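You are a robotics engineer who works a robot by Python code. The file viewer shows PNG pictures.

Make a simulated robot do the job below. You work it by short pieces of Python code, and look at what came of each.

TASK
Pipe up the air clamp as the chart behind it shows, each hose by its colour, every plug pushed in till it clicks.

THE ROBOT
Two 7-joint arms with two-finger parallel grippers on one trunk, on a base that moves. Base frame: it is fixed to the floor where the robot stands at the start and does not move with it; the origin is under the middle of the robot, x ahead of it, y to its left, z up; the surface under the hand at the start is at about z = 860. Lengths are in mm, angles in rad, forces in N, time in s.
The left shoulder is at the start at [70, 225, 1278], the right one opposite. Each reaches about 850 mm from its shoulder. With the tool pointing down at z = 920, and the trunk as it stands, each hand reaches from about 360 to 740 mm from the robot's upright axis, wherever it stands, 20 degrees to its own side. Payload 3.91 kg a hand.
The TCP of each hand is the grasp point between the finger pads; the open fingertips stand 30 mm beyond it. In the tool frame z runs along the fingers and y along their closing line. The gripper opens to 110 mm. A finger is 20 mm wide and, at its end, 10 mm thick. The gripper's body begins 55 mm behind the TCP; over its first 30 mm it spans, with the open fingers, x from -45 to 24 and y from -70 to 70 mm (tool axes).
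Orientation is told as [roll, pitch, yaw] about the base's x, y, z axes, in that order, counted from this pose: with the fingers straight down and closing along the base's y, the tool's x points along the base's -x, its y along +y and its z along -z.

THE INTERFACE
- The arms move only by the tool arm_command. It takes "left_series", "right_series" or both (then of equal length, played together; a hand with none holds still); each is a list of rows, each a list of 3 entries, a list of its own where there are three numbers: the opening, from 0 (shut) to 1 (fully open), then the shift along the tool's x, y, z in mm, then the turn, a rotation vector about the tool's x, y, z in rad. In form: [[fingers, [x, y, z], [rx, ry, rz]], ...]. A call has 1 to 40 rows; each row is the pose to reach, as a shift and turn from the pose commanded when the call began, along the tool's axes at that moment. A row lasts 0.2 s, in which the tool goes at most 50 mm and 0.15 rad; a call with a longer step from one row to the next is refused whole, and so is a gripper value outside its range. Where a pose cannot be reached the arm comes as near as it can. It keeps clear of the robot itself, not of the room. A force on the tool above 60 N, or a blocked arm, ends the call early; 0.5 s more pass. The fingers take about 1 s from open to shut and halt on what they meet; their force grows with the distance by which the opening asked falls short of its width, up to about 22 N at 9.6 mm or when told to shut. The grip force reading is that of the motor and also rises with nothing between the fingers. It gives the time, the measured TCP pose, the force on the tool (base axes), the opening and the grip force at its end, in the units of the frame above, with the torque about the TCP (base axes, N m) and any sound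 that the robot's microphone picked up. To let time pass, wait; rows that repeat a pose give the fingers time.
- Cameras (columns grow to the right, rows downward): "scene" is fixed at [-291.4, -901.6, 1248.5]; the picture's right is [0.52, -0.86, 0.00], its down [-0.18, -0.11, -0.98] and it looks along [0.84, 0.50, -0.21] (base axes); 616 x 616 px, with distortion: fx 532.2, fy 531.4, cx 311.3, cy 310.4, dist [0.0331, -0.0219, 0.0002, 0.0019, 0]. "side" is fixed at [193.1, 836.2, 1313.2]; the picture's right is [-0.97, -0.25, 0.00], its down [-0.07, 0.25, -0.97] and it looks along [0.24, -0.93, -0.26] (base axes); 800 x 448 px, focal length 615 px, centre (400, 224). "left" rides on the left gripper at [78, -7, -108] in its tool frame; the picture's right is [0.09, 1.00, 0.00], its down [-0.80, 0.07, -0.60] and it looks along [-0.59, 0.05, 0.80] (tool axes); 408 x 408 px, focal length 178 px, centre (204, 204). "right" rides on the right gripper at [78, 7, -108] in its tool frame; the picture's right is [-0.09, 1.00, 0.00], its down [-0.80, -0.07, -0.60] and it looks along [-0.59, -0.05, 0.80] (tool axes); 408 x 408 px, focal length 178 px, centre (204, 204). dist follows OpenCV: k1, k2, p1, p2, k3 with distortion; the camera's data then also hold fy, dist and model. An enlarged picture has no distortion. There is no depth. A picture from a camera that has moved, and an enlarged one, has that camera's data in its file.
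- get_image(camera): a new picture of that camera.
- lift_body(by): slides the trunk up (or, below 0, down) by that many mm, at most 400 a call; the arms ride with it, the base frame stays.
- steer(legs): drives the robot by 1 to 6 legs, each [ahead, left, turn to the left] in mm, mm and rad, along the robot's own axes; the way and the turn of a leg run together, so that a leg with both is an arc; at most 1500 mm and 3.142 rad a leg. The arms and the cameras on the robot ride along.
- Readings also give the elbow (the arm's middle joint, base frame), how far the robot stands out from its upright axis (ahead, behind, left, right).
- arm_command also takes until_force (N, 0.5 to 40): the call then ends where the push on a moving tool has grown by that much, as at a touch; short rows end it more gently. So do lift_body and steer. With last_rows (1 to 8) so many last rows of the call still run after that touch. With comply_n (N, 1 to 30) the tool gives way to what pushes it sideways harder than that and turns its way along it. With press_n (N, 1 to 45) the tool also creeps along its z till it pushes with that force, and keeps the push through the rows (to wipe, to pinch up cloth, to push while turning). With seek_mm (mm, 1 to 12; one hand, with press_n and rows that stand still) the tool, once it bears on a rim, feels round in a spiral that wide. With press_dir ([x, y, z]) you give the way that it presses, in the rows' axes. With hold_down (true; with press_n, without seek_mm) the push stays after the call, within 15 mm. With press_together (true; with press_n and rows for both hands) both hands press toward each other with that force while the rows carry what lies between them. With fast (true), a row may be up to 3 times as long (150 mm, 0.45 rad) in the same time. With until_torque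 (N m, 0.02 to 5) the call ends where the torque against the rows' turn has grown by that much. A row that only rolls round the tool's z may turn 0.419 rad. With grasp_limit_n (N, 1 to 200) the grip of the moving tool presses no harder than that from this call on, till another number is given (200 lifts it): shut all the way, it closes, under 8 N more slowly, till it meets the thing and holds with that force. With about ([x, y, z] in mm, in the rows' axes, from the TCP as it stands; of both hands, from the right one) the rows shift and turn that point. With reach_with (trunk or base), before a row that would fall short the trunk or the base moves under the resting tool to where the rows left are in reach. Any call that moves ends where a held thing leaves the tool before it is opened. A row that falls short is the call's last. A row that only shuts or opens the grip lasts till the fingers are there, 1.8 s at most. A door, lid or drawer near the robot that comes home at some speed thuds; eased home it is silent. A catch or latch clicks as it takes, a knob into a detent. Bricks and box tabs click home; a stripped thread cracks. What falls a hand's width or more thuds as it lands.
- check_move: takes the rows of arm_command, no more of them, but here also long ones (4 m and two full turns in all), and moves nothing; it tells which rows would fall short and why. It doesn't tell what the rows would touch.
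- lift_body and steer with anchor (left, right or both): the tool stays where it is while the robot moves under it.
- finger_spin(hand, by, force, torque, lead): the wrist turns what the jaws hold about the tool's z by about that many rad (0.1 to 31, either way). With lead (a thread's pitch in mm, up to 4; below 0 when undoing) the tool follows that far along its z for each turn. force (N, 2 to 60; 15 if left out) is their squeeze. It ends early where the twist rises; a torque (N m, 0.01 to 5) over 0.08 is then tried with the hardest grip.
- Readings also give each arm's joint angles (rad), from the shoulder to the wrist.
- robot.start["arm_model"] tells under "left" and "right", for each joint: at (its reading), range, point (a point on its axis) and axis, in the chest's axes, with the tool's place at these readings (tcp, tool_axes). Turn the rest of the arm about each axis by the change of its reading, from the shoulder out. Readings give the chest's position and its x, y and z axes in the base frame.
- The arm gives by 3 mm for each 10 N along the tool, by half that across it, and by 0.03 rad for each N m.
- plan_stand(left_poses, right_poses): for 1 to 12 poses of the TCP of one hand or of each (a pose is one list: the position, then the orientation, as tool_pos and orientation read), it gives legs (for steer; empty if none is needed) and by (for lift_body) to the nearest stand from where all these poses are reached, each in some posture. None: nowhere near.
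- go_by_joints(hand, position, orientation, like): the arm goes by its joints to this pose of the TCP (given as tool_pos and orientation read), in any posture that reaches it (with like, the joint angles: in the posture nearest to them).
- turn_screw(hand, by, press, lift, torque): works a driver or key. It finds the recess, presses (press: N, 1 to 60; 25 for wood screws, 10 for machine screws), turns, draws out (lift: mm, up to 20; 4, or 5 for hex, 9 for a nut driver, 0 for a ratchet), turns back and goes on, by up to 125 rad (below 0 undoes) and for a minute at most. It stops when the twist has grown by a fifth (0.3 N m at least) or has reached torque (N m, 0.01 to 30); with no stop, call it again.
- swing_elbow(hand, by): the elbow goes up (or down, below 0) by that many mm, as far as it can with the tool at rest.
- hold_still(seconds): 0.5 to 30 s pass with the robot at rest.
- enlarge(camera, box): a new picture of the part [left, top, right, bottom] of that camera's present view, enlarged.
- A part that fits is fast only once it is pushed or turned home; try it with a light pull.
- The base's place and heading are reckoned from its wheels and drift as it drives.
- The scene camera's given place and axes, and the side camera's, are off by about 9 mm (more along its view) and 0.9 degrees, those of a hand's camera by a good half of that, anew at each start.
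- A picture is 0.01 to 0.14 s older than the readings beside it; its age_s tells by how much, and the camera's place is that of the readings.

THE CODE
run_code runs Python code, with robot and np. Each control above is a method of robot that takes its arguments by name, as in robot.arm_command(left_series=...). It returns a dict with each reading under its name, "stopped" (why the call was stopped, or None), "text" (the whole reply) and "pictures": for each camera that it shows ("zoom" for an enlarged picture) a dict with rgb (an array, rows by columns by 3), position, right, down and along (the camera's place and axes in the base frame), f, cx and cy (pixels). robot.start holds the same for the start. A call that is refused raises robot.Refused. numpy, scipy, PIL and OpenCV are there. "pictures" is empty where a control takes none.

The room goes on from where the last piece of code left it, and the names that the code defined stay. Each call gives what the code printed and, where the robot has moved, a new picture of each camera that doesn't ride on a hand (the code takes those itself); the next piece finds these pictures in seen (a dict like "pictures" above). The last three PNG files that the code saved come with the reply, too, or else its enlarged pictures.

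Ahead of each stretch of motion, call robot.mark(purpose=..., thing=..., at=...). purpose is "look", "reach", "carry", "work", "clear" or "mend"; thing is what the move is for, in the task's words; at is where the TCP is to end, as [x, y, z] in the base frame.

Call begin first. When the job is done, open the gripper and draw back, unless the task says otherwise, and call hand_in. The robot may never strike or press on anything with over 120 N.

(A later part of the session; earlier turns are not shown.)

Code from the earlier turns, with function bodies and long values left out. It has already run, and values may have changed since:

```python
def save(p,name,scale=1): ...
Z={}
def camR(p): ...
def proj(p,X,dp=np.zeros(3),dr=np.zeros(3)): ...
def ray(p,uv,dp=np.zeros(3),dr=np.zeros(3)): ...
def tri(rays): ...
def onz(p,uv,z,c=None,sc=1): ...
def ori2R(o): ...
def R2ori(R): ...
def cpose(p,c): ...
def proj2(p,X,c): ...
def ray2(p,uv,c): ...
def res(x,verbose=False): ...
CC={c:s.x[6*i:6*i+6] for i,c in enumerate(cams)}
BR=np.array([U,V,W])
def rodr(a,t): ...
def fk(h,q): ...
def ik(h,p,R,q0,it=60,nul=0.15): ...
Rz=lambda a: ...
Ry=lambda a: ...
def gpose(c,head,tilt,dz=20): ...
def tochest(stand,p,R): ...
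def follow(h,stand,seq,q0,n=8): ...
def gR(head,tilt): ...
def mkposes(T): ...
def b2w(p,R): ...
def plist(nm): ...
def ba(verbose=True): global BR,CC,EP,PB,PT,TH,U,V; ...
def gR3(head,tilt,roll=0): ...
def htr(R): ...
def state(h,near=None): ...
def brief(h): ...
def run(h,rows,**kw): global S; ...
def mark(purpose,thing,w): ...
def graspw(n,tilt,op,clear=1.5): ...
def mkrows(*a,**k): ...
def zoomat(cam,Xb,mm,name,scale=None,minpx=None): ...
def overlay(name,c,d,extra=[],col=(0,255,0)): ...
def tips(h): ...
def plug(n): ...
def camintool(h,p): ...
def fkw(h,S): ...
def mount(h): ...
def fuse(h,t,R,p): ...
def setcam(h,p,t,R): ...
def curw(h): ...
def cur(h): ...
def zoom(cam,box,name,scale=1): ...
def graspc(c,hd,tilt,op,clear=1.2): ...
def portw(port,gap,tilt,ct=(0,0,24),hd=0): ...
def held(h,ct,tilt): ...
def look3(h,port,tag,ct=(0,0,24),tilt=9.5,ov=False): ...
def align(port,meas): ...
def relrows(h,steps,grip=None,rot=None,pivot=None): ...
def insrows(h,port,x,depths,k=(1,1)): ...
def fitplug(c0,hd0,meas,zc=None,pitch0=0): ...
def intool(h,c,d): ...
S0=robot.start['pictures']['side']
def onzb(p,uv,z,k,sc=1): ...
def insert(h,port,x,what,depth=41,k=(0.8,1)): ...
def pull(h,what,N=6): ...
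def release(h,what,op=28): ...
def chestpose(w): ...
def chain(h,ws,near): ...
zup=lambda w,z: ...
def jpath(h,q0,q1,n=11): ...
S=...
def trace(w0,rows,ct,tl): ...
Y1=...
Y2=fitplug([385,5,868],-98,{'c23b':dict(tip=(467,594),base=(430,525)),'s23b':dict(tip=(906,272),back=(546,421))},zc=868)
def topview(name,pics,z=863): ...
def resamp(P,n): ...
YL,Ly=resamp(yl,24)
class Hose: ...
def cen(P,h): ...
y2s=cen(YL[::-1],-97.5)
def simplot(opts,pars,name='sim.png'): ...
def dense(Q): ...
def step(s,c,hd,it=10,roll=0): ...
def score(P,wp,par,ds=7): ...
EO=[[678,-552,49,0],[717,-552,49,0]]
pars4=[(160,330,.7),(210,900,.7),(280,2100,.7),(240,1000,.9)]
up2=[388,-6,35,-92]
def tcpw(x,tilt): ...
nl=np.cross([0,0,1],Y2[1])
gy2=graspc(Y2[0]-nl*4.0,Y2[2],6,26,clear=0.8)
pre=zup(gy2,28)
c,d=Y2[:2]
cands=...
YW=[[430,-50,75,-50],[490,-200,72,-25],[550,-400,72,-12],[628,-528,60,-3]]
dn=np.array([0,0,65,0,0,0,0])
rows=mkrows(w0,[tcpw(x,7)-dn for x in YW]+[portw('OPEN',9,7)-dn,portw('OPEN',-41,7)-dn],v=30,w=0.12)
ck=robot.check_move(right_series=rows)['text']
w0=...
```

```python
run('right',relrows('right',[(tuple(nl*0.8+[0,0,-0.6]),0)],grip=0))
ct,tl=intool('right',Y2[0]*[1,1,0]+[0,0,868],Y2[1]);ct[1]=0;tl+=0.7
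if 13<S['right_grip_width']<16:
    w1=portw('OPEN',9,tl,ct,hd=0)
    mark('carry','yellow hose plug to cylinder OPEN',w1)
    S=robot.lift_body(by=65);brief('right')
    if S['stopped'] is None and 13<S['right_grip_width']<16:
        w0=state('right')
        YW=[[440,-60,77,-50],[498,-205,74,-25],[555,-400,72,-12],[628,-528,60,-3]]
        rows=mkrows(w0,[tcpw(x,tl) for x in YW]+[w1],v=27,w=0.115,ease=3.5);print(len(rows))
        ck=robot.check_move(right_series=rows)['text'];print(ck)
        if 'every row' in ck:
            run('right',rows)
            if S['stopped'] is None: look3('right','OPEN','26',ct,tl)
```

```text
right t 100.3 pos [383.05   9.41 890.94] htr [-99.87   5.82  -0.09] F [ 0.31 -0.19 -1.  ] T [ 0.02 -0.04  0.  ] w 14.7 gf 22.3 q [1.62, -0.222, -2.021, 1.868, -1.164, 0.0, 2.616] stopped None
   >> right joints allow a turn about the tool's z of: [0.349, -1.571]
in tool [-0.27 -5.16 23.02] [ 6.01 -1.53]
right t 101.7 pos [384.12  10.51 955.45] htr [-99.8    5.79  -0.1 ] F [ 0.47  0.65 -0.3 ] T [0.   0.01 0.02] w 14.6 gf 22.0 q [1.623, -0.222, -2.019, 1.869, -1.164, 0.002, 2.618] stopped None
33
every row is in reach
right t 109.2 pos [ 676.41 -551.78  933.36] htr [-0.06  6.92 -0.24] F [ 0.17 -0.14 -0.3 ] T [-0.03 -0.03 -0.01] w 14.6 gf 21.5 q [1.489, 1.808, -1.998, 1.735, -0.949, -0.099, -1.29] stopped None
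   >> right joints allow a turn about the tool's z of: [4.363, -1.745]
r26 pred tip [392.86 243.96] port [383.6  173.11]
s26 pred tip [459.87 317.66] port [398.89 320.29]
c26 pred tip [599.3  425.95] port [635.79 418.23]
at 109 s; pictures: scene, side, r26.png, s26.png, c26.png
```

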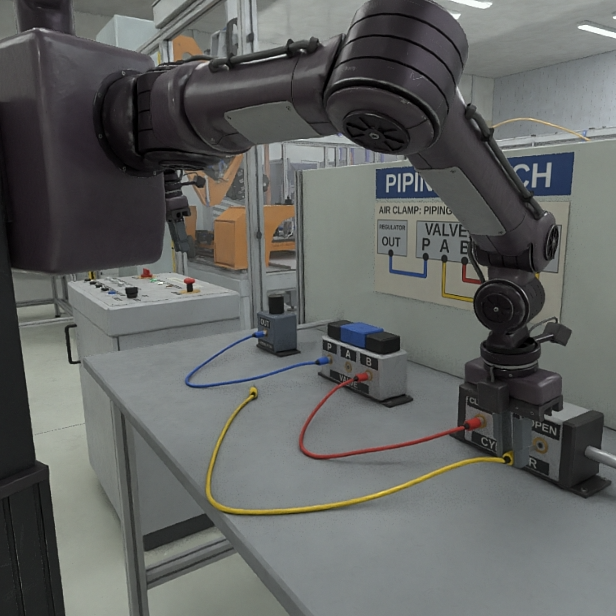

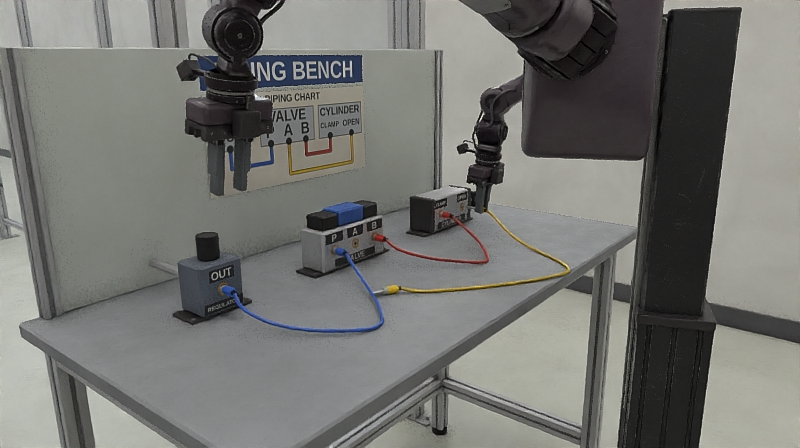

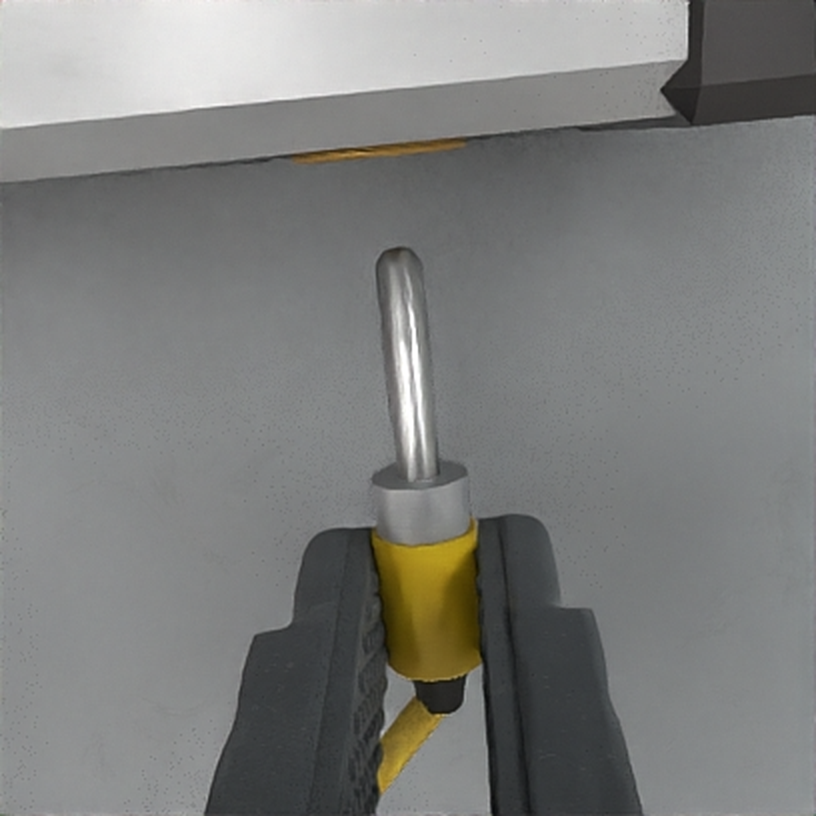

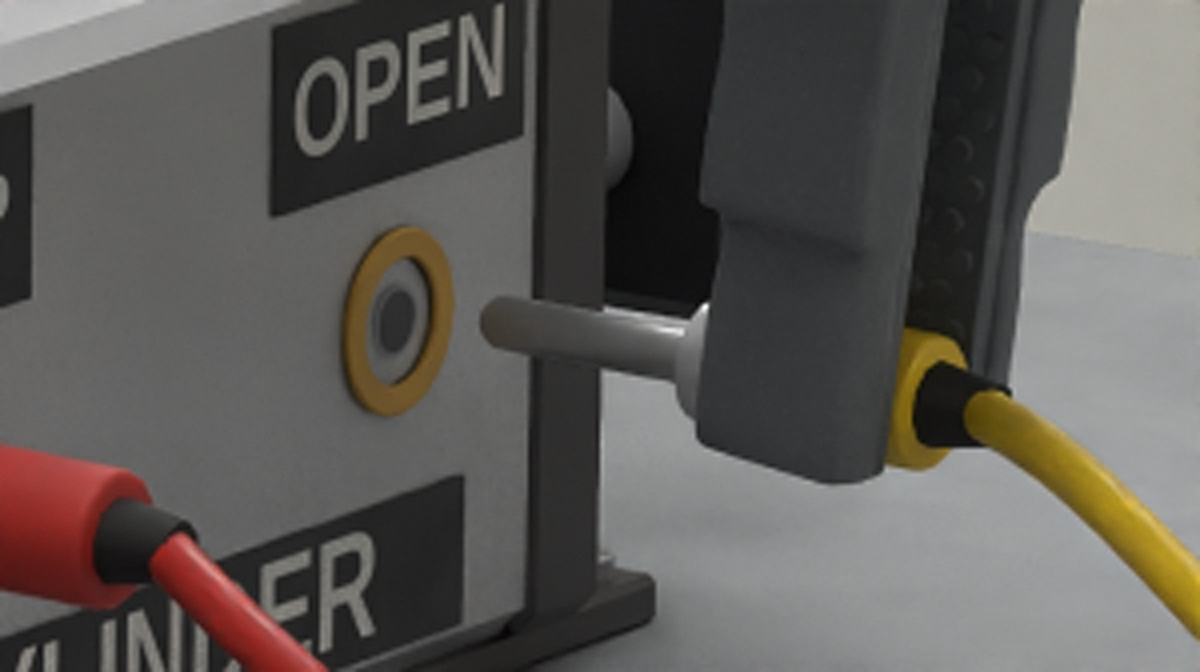

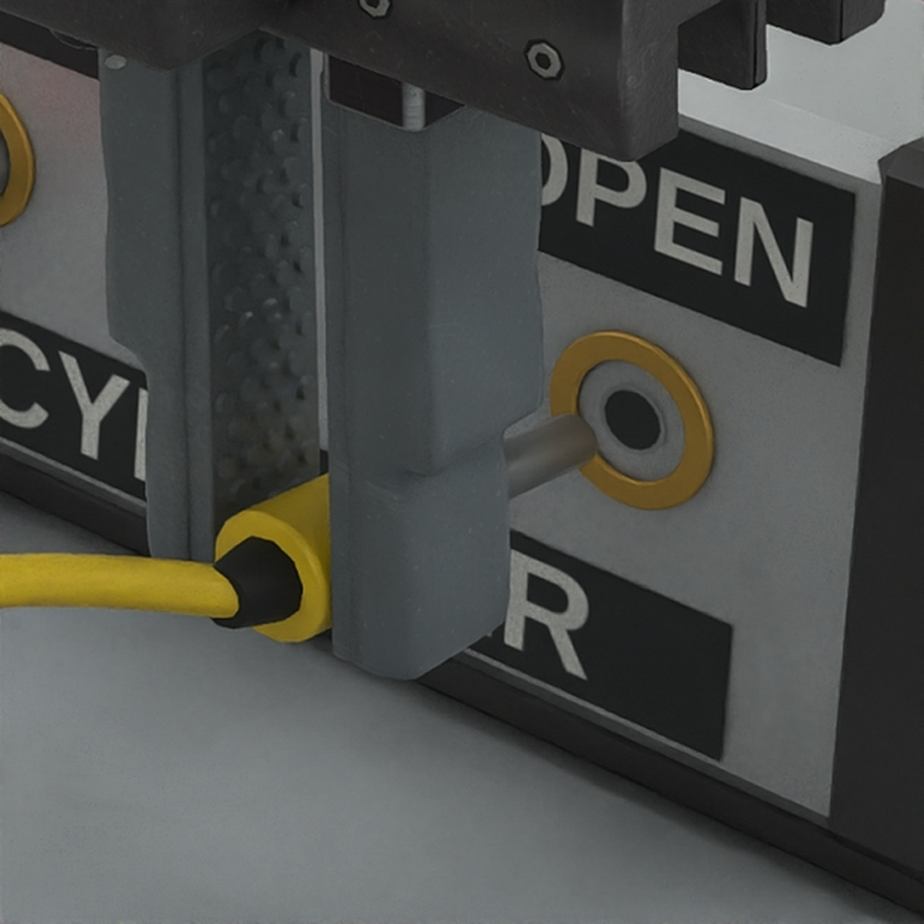

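```python
x=align('OPEN',{'r26':dict(port=(380,156),tip=(397,247),line=[(420,476)],back=(440,712)),'s26':dict(port=(400,321),tip=(484,320),line=[(675,348)],back=(989,416)),'c26':dict(port=(631,421),tip=(586,435),line=[(510,468)],back=(226,596))})
if np.abs(x[1:3]).max()<4:
    ok=insert('right','OPEN',x,'yellow hose plug into cylinder OPEN');print(ok)
    if ok: print(pull('right','light pull on yellow plug in OPEN',9))
zoomat('scene',PB['OPEN']-[20,0,0],110,'c27');overlay('c27',PB['OPEN']-[20,0,0],[1,0,0])
c=onzb(S0,(393,290),868,'s');print(c)
zoomat('scene',c,160,'c27b')
zoomat('side',c,110,'s27b')
```

```text
tip-port [-10.52  -1.13   1.84] yaw,pitch [-0.48  0.57] res [ 0.19 -0.15  0.06  0.48  0.78  1.35  0.2   1.49 -0.8   2.12 -0.15  0.43  0.21 -0.31 -0.38 -0.17  0.1 ]
right t 111.2 pos [ 694.06 -552.04  932.66] htr [0.49 6.41 0.07] F [-0.41 -0.3  -1.  ] T [-0.01 -0.04  0.01] w 14.6 gf 22.2 q [1.485, 1.742, -1.991, 1.663, -0.956, -0.061, -1.29] stopped None
   >> right joints allow a turn about the tool's z of: [4.363, -1.745]
right t 113.7 pos [ 718.44 -552.33  932.92] htr [0.39 5.43 0.04] F [-14.8    0.39   1.4 ] T [0.09 0.22 0.02] w 14.6 gf 21.9 q [1.478, 1.644, -1.979, 1.553, -0.979, -0.012, -1.283] stopped None
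   >> right joints allow a turn about the tool's z of: [4.189, -1.745]
   >> heard: snap
True
right t 114.8 pos [ 717.51 -551.47  932.59] htr [ 0.23  6.52 -0.07] F [ 3.21 -1.73 -1.9 ] T [-0.06  0.06 -0.11] w 14.6 gf 21.8 q [1.473, 1.679, -1.97, 1.595, -0.962, -0.037, -1.279] stopped None
   >> right joints allow a turn about the tool's z of: [4.189, -1.745]
pull 3.2051282286131566 moved -0.9328851748017541
True
[558.92 -36.37 868.  ]
at 115 s; pictures: scene, side, c27.png, c27b.png, s27b.png
```

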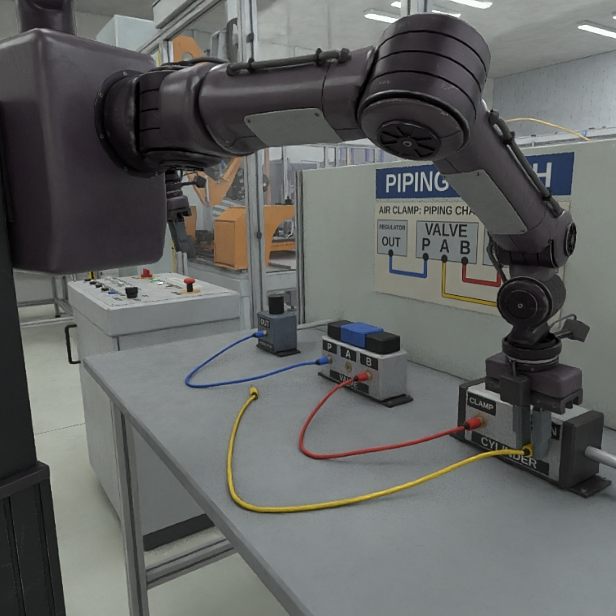

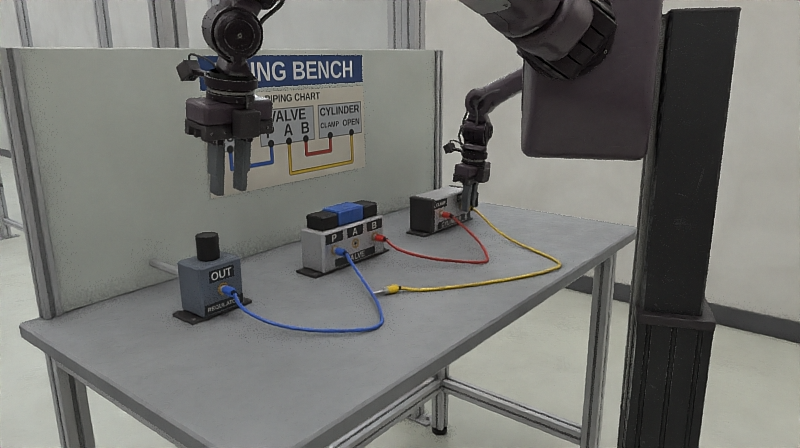

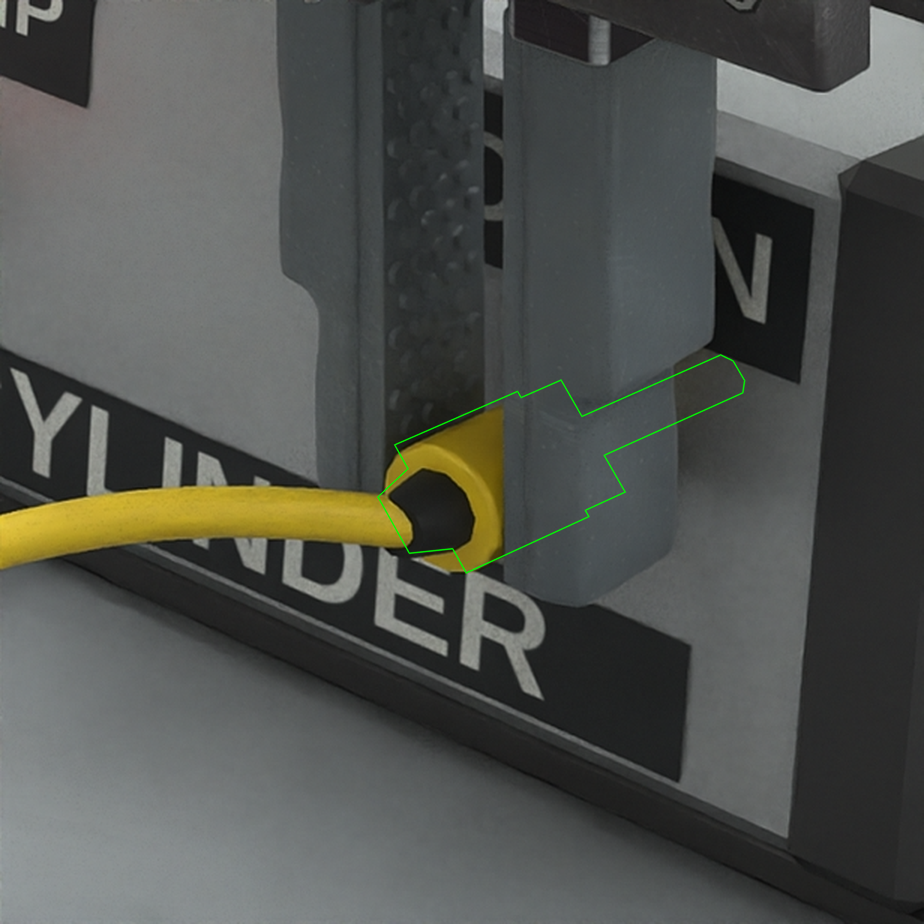

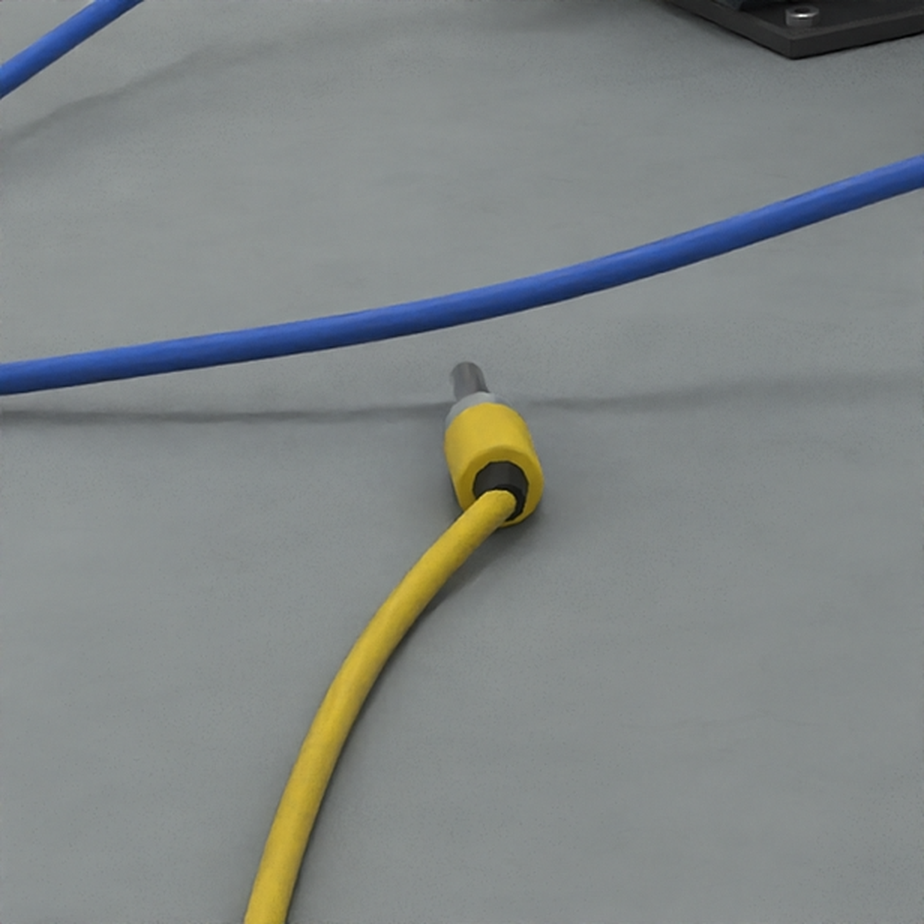

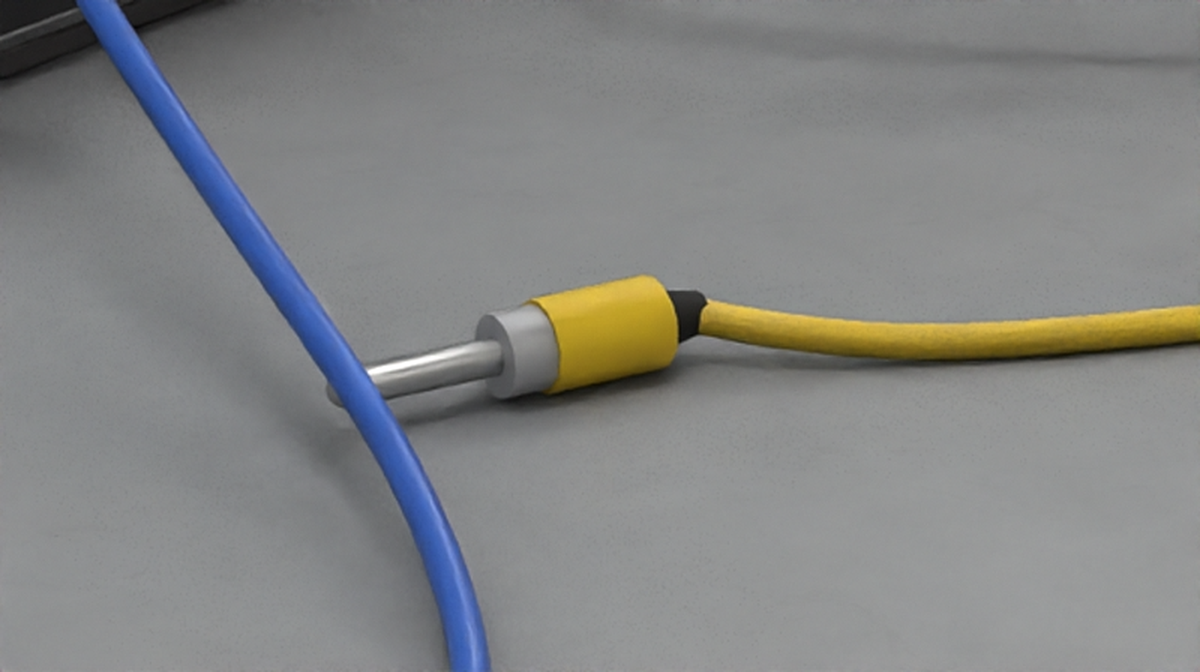

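```python
c,d,hd,pt=fitplug(c,72,{'c27b':dict(tip=(465,374),back=(504,502)),'s27b':dict(tip=(334,390),base=(495,355),back=(701,314))},zc=868.5)
# blue hose in 3D near the plug
cs=dense(np.array([(0,381),(200,354),(400,320),(600,273),(800,210),(920,172)],float))
BH=[]
for uv in [(140,70),(220,190),(300,310),(380,425),(435,530),(466,650)]:
    o1,d1=ray2(Z['s27b'],np.array(uv)/1.5,CC['s']);best=None
    for q in cs:
        o2,d2=ray2(Z['c27b'],q/1.5,CC['c']);n=np.cross(d1,d2);e=abs((o2-o1)@n)/np.linalg.norm(n)
        if best is None or e<best[0]: best=(e,BR@tri([(o1,d1),(o2,d2)]))
    BH.append(best[1]);print(best,(best[1]-c)@d,(best[1]-c)@np.cross([0,0,1],d))
g=graspc(c-d,hd,6,28,clear=0.8);pre=zup(g,30);print(g)
release('right','yellow plug in OPEN',28)
w0=state('right')
rows=mkrows(w0,[w0+[-6,3,32,1,0,0,0],[655,-300,985,32,6,0,28],g+[8,-35,55,-6,0,0,0],pre],v=42,w=0.14);print(len(rows))
ck=robot.check_move(right_series=rows)['text'];print(ck)
if 'every row' in ck:
    mark('reach','second yellow hose plug',pre);run('right',rows);print(pre)
zoomat('right',c+d*15,170,'r28');overlay('r28',c,d,tips('right'))
zoomat('side',c+[0,0,20],120,'s28');overlay('s28',c,d,tips('right'))
zoomat('scene',PB['OPEN']-[20,0,0],110,'c28')
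```

```text
centre [561.91 -39.08 868.23] head,pitch [68.38  0.19] res [ 0.33 -0.24  0.03 -0.03 -0.14  0.11 -0.42  0.17  0.31  0.4  -0.71  0.42 -0.38  0.04]
(np.float64(0.005895442762846494), array([649.68, -24.66, 898.06])) 45.84446516147968 -76.2722797686402
(np.float64(0.10615664759016843), array([617.5 ,  -8.85, 888.7 ])) 48.65330251259316 -40.53465402161573
(np.float64(0.009874353623934932), array([585.4 ,   7.83, 880.69])) 52.30581541161036 -4.547825810380369
(np.float64(0.040185769468265055), array([553.11,  25.63, 874.91])) 56.93892921398969 32.02920474165616
(np.float64(0.09311767643308627), array([526.23,  43.86, 870.44])) 63.96030459303351 63.73548841650908
(np.float64(6.454909348105394), array([509.4 ,  59.05, 863.81])) 71.85769186010724 84.98147724621658
[560.63 -42.33 891.38  68.38   6.     0.    28.  ]
right t 116.2 pos [ 716.07 -551.78  934.3 ] htr [ 0.2   6.34 -0.  ] F [-0.5  -0.12 -0.2 ] T [-0.   -0.02  0.02] w 28.6 gf 0.1 q [1.471, 1.676, -1.97, 1.59, -0.963, -0.031, -1.281] stopped None
   >> right joints allow a turn about the tool's z of: [4.189, -1.745]
17
every row is in reach
right t 120.7 pos [558.32 -42.77 919.  ] htr [68.45  5.9   0.02] F [-0.06 -0.36 -0.3 ] T [0.03 0.01 0.  ] w 28.6 gf 0.1 q [1.365, 0.449, -1.888, 1.864, -1.136, -0.351, -1.018] stopped None
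   >> right joints allow a turn about the tool's z of: [4.189, -2.269]
[560.63 -42.33 921.38  68.38   6.     0.    28.  ]
at 121 s; pictures: scene, side, r28.png, s28.png, c28.png
```

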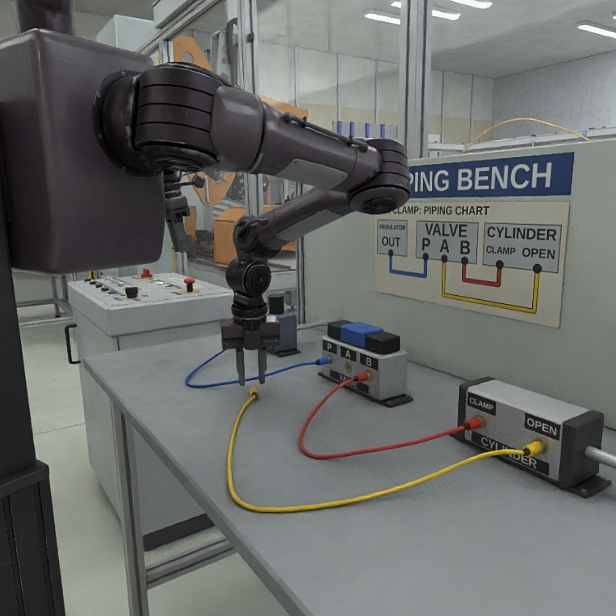

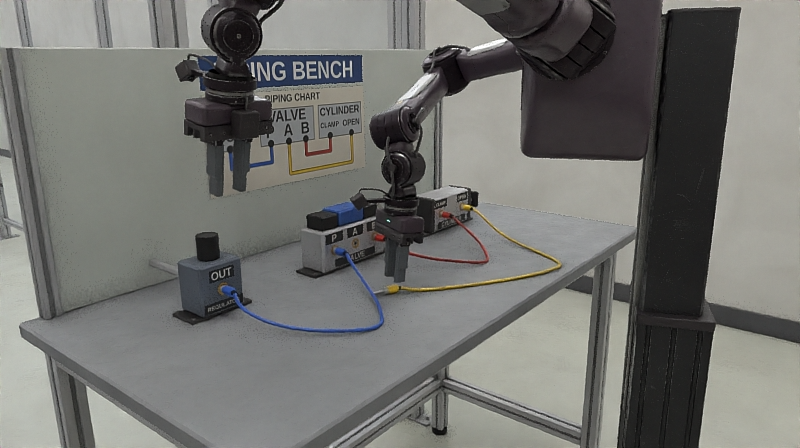

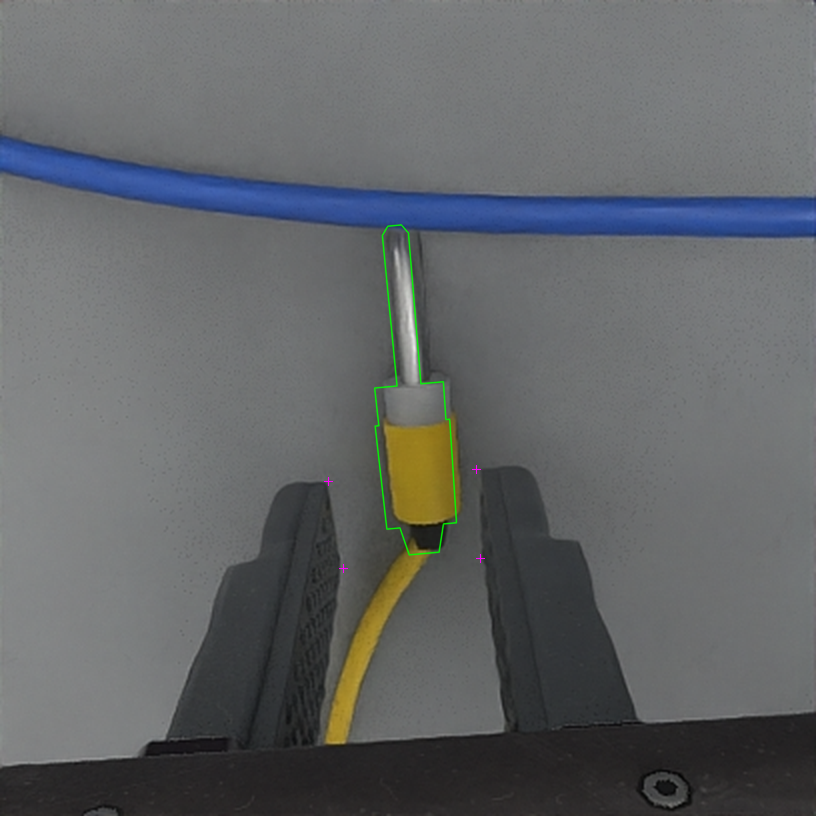

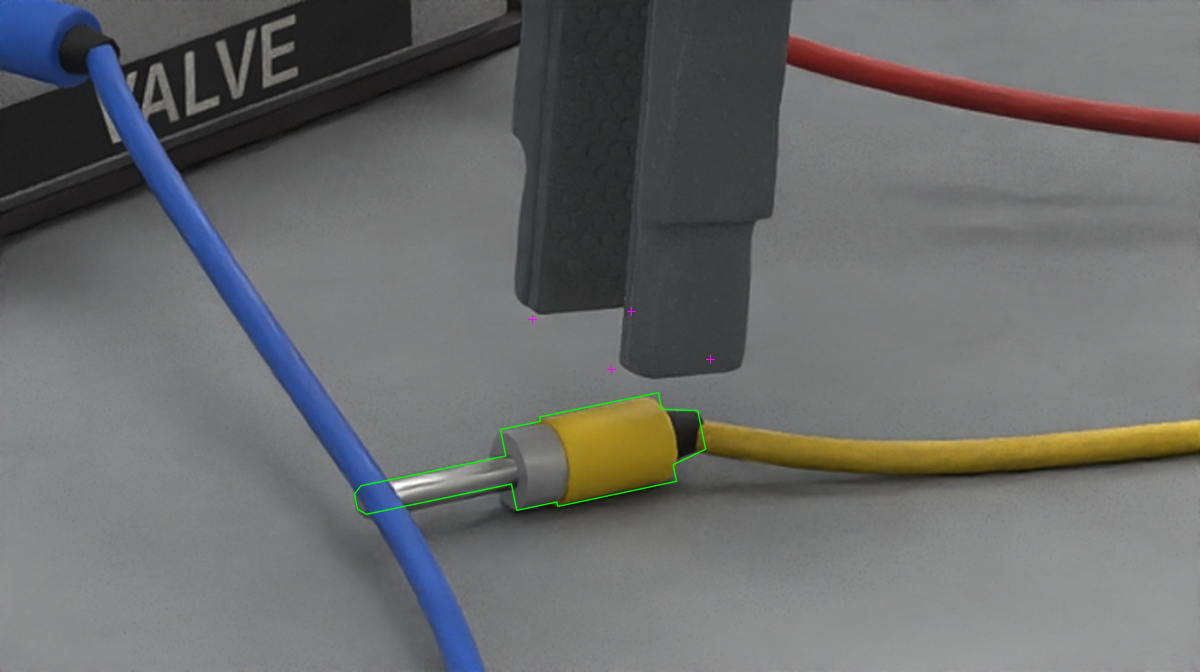

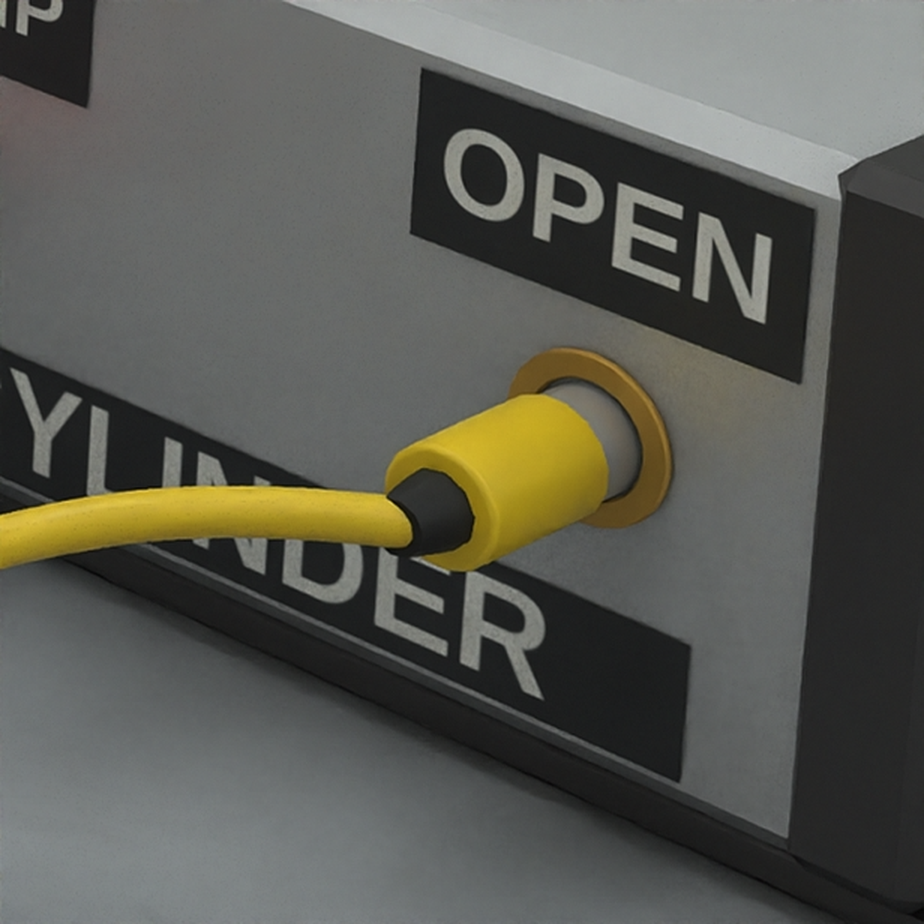

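```python
nl=np.cross([0,0,1],d)
g=graspc(c-0.3*d-nl*1.2,hd,7,28,clear=0.2)
mark('reach','second yellow hose plug',g)
run('right',mkrows(state('right'),[g],v=12,ease=1.5),until_force=5)
if S['stopped'] is None:
    run('right',[[0,[0,0,0],[0,0,0]]])
    ct,tl=intool('right',c-nl*1.2,d);ct[1]=0;tl+=0.4
    w0=state('right');w1=portw('A',9,tl,ct,hd=0);print(w1)
    wps=[w0+[-3,-17,20,-5,0,0,0],[606,-108,936,27,tl,0,0],w1]
    rows=mkrows(w0,wps,v=24,w=0.115,ease=3.5);print(len(rows))
    tr=trace(w0,rows,ct,tl)
    ck=robot.check_move(right_series=rows)['text'];print(ck,tr[:,3].max())
    if 'every row' in ck and tr[:,3].max()<733 and 13<S['right_grip_width']<16:
        mark('carry','yellow hose plug to valve port A',w1)
        run('right',rows)
        if S['stopped'] is None: look3('right','A','29',ct,tl)
```

```text
right t 122.3 pos [560.88 -41.87 892.17] htr [68.51  6.64 -0.16] F [-0.17 -1.07 -0.9 ] T [0.04 0.05 0.01] w 28.6 gf 0.2 q [1.318, 0.436, -1.922, 1.799, -1.063, -0.387, -1.082] stopped None
   >> right joints allow a turn about the tool's z of: [4.363, -2.269]
right t 123.1 pos [561.61 -42.55 891.68] htr [68.43  6.92  0.1 ] F [0.16 0.84 0.1 ] T [0.   0.04 0.02] w 14.2 gf 22.1 q [1.316, 0.445, -1.922, 1.805, -1.054, -0.387, -1.089] stopped None
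   >> right joints allow a turn about the tool's z of: [4.363, -2.269]
in tool [ 0.49  0.25 23.68] [6.73 0.05]
[ 674.5  -122.11  932.64    0.      7.13    0.      0.  ]
15
every row is in reach 727.923693633224
right t 126.6 pos [ 674.55 -122.8   933.14] htr [ 0.02  7.42 -0.01] F [-0.32 -0.26 -0.1 ] T [0.01 0.   0.02] w 14.2 gf 22.3 q [1.346, 0.688, -1.761, 1.758, -1.253, -0.363, -0.143] stopped None
   >> right joints allow a turn about the tool's z of: [3.142, -3.142]
r29 pred tip [398.29 243.72] port [385.33 165.48]
s29 pred tip [474.89 307.49] port [412.97 301.2 ]
c29 pred tip [603.48 428.27] port [658.11 419.1 ]
at 127 s; pictures: scene, side, r29.png, s29.png, c29.png
```

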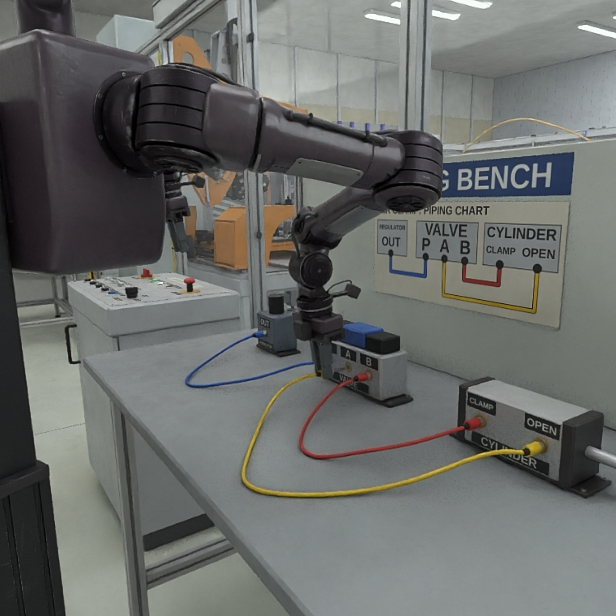

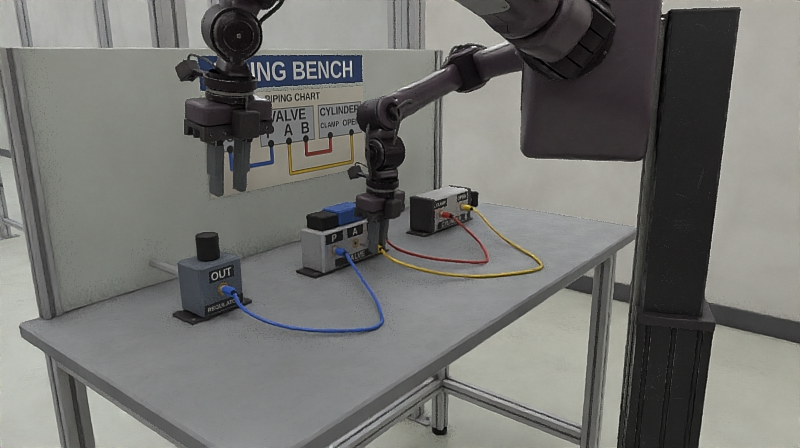

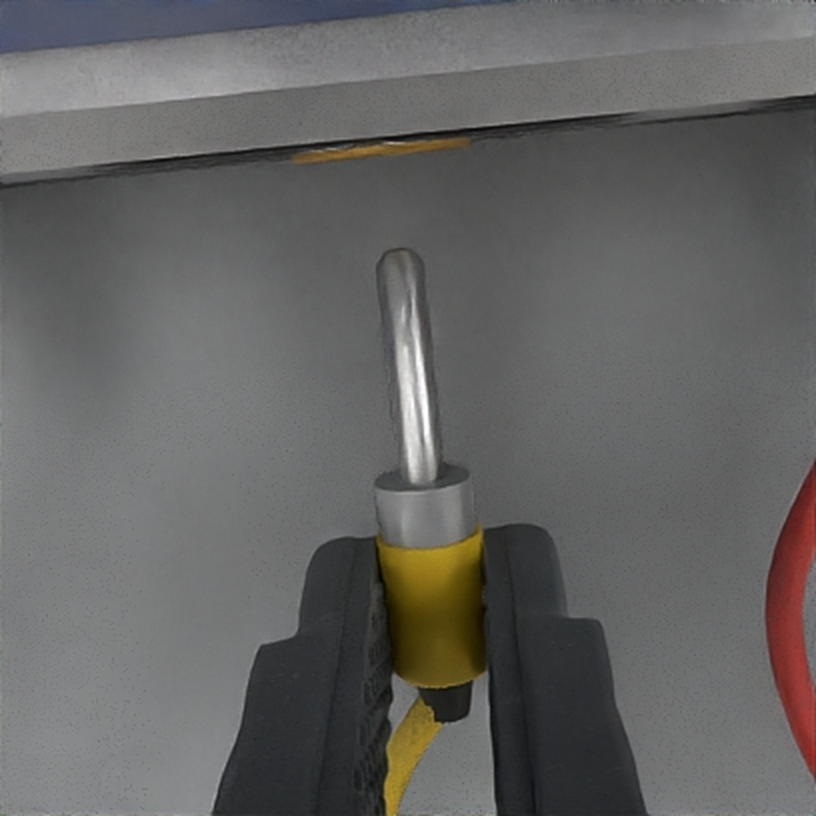

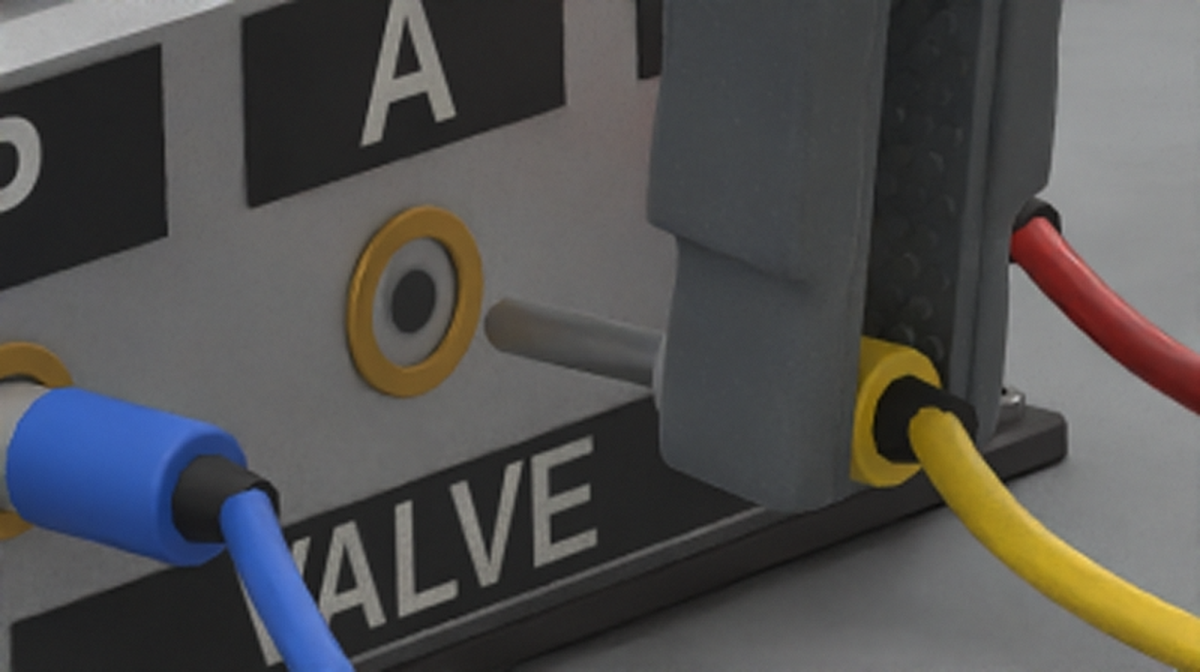

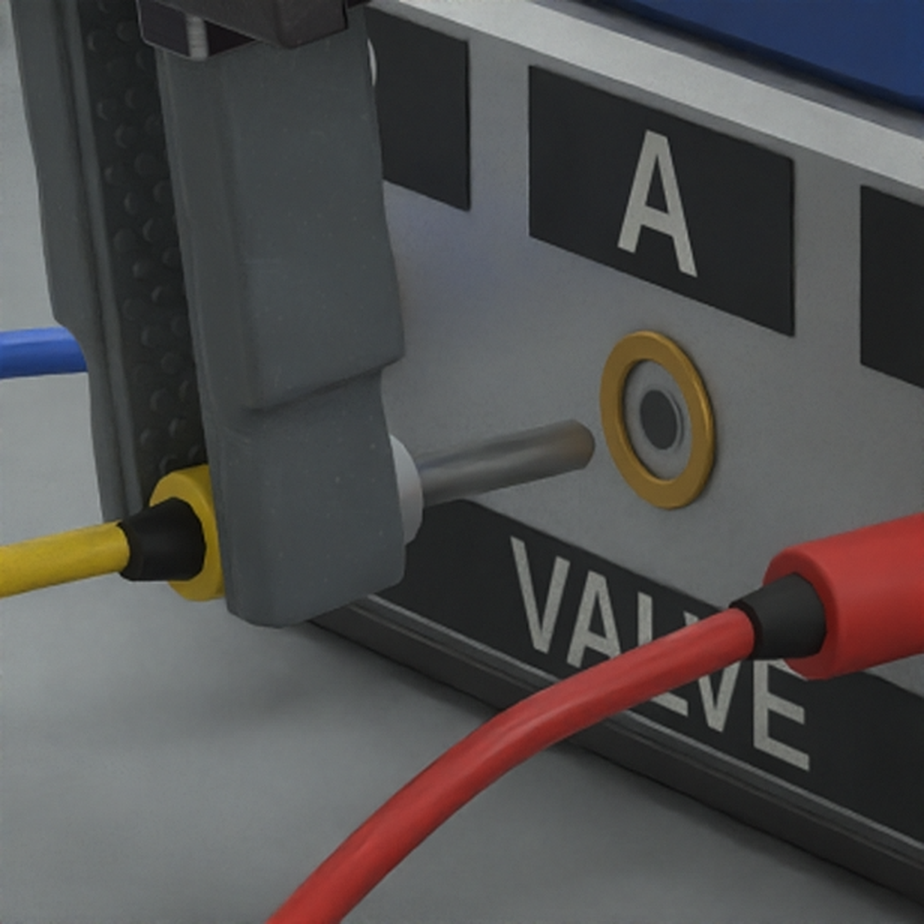

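```python
x=align('A',{'r29':dict(port=(382,156),tip=(399,248),line=[(422,480)],back=(447,720)),'s29':dict(port=(416,302),tip=(490,321),line=[(655,358)],back=(952,424)),'c29':dict(port=(657,420),tip=(590,443),line=[(425,480)],back=(124,549))})
if np.abs(x[1:3]).max()<4:
    ok=insert('right','A',x,'yellow hose plug into valve port A');print(ok)
    if ok: print(pull('right','light pull on yellow plug in A',10))
zoomat('scene',PB['A']-[20,0,0],110,'c30');overlay('c30',PB['A']-[20,0,0],[1,0,0])
zoomat('side',PB['A']-[20,0,-30],150,'s30');overlay('s30',PB['A']-[20,0,0],[1,0,0])
```

```text
tip-port [-10.6   -0.91  -0.48] yaw,pitch [ 0.29 -0.85] res [-0.16 -0.06  0.11  0.38 -0.29 -0.05 -0.2  -0.36 -0.59  0.12 -0.1   0.35 -0.46  0.1   0.04  0.1  -0.15]
right t 129.0 pos [ 693.14 -122.1   932.8 ] htr [-0.38  8.04 -0.12] F [-0.4  -1.06 -0.8 ] T [-0.02 -0.02 -0.01] w 14.2 gf 22.1 q [1.351, 0.677, -1.756, 1.696, -1.243, -0.351, -0.183] stopped None
   >> right joints allow a turn about the tool's z of: [3.316, -3.142]
right t 131.4 pos [ 715.27 -120.38  932.82] htr [-0.19  6.87 -0.48] F [-19.28  -3.52   1.8 ] T [-0.13  0.37 -0.11] w 14.2 gf 21.9 q [1.358, 0.649, -1.749, 1.58, -1.239, -0.29, -0.271] stopped None
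   >> right joints allow a turn about the tool's z of: [3.316, -2.967]
   >> heard: snap
True
right t 132.4 pos [ 713.9  -121.57  931.84] htr [-0.46  8.24 -0.1 ] F [ 6.99 -1.1   0.1 ] T [ 0.   -0.01  0.05] w 14.2 gf 22.1 q [1.354, 0.668, -1.747, 1.632, -1.232, -0.332, -0.239] stopped None
   >> right joints allow a turn about the tool's z of: [3.316, -2.967]
pull 6.9864597892130185 moved -1.3703345428345983
True
at 132 s; pictures: scene, side, c30.png, s30.png
```

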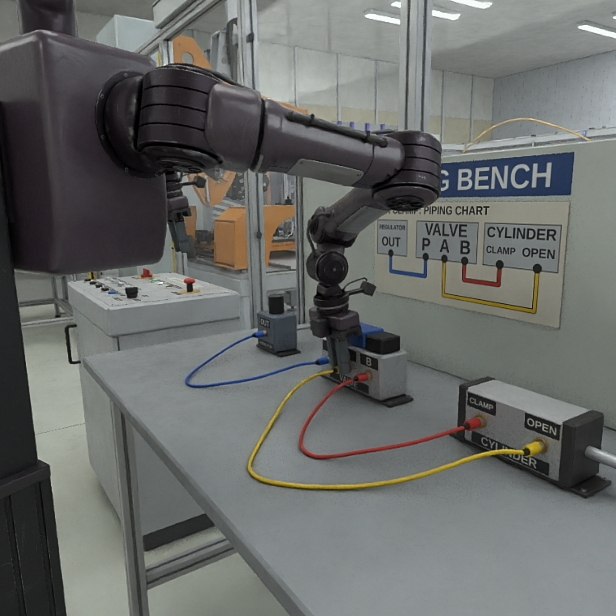

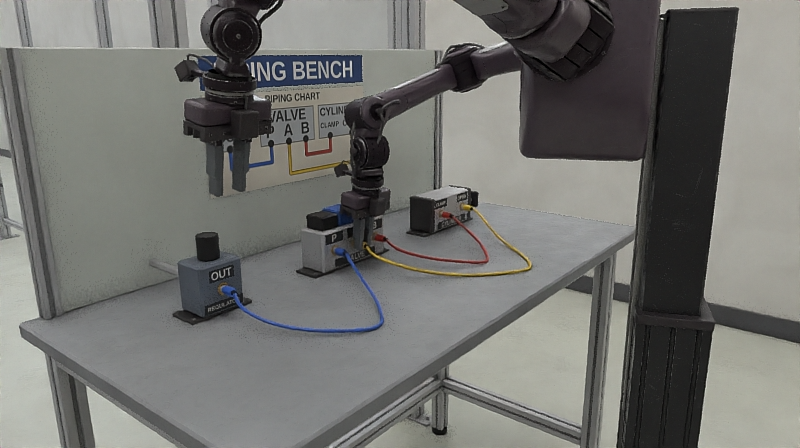

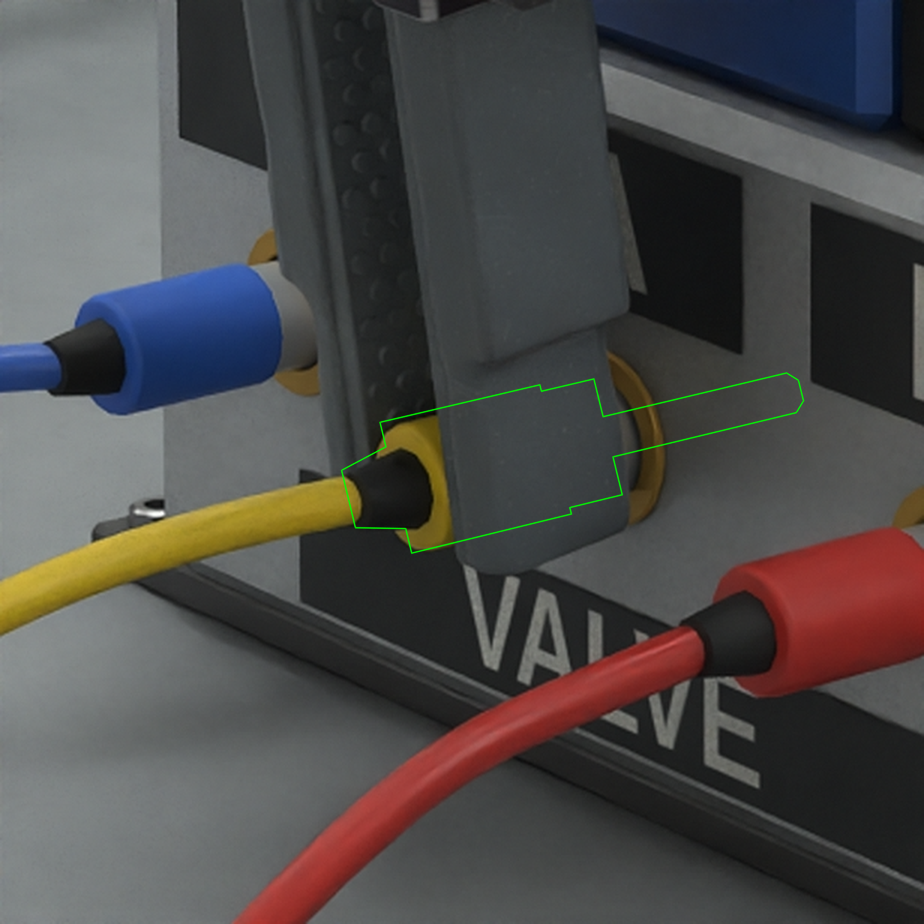

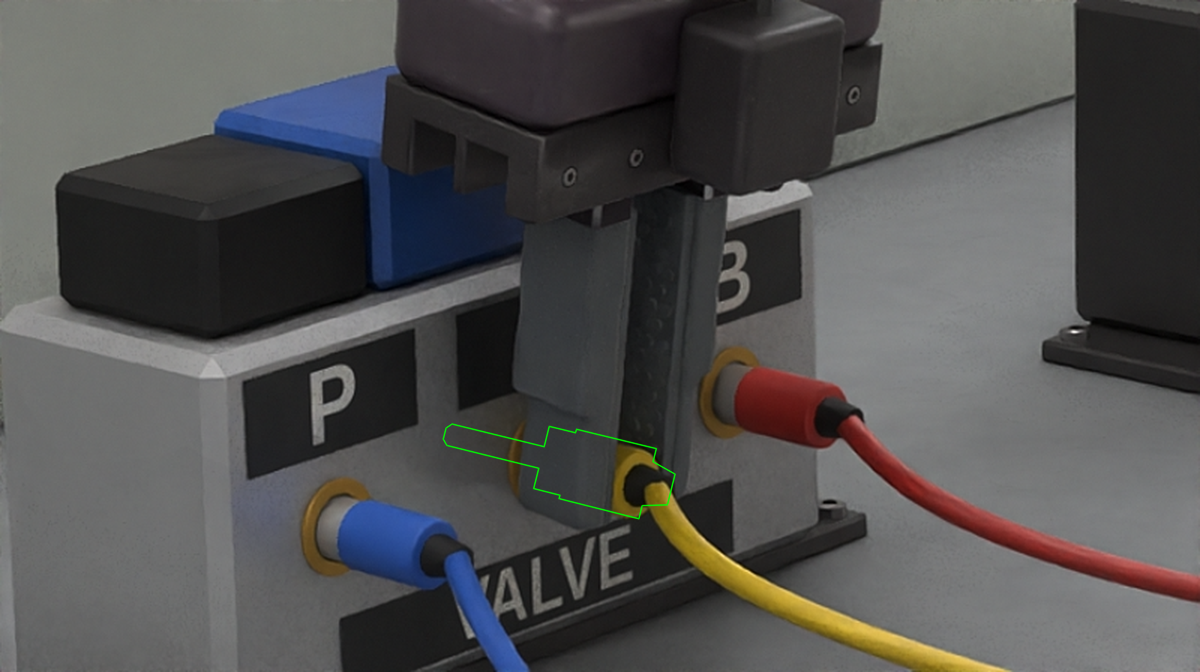

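```python
release('right','yellow plug in A',30)
w0=state('right');park=np.array([620,-150,1080,0,12,0,70])
rows=mkrows(w0,[w0+[-6,0,32,0,0,0,0],park],v=36)
ck=robot.check_move(right_series=rows)['text'];print(ck)
if 'every row' in ck:
    mark('clear','air clamp hoses',park);run('right',rows)
zoomat('side',PB['A']-[30,0,-10],130,'s31')
zoomat('scene',(PB['CLAMP']+PB['OPEN'])/2-[20,0,0],200,'c31')
zoomat('side',PB['OUT']-[20,0,-10],130,'s31b')
```

```text
right t 133.8 pos [ 712.49 -121.11  932.57] htr [-0.37  8.1  -0.07] F [ 0.34 -0.5  -0.2 ] T [ 0.   -0.01  0.01] w 30.4 gf 0.2 q [1.354, 0.667, -1.747, 1.628, -1.234, -0.328, -0.243] stopped None
   >> right joints allow a turn about the tool's z of: [3.316, -2.967]
every row is in reach
right t 136.0 pos [ 618.91 -149.99 1081.48] htr [ 0.14 12.    0.23] F [-0.14 -0.17  0.4 ] T [-0.02 -0.01  0.05] w 70.5 gf 0.1 q [2.007, 0.74, -2.04, 2.267, -1.295, -0.065, 0.283] stopped None
   >> right joints allow a turn about the tool's z of: [2.618, -3.316]
at 136 s; pictures: scene, side, s31.png, c31.png, s31b.png
```

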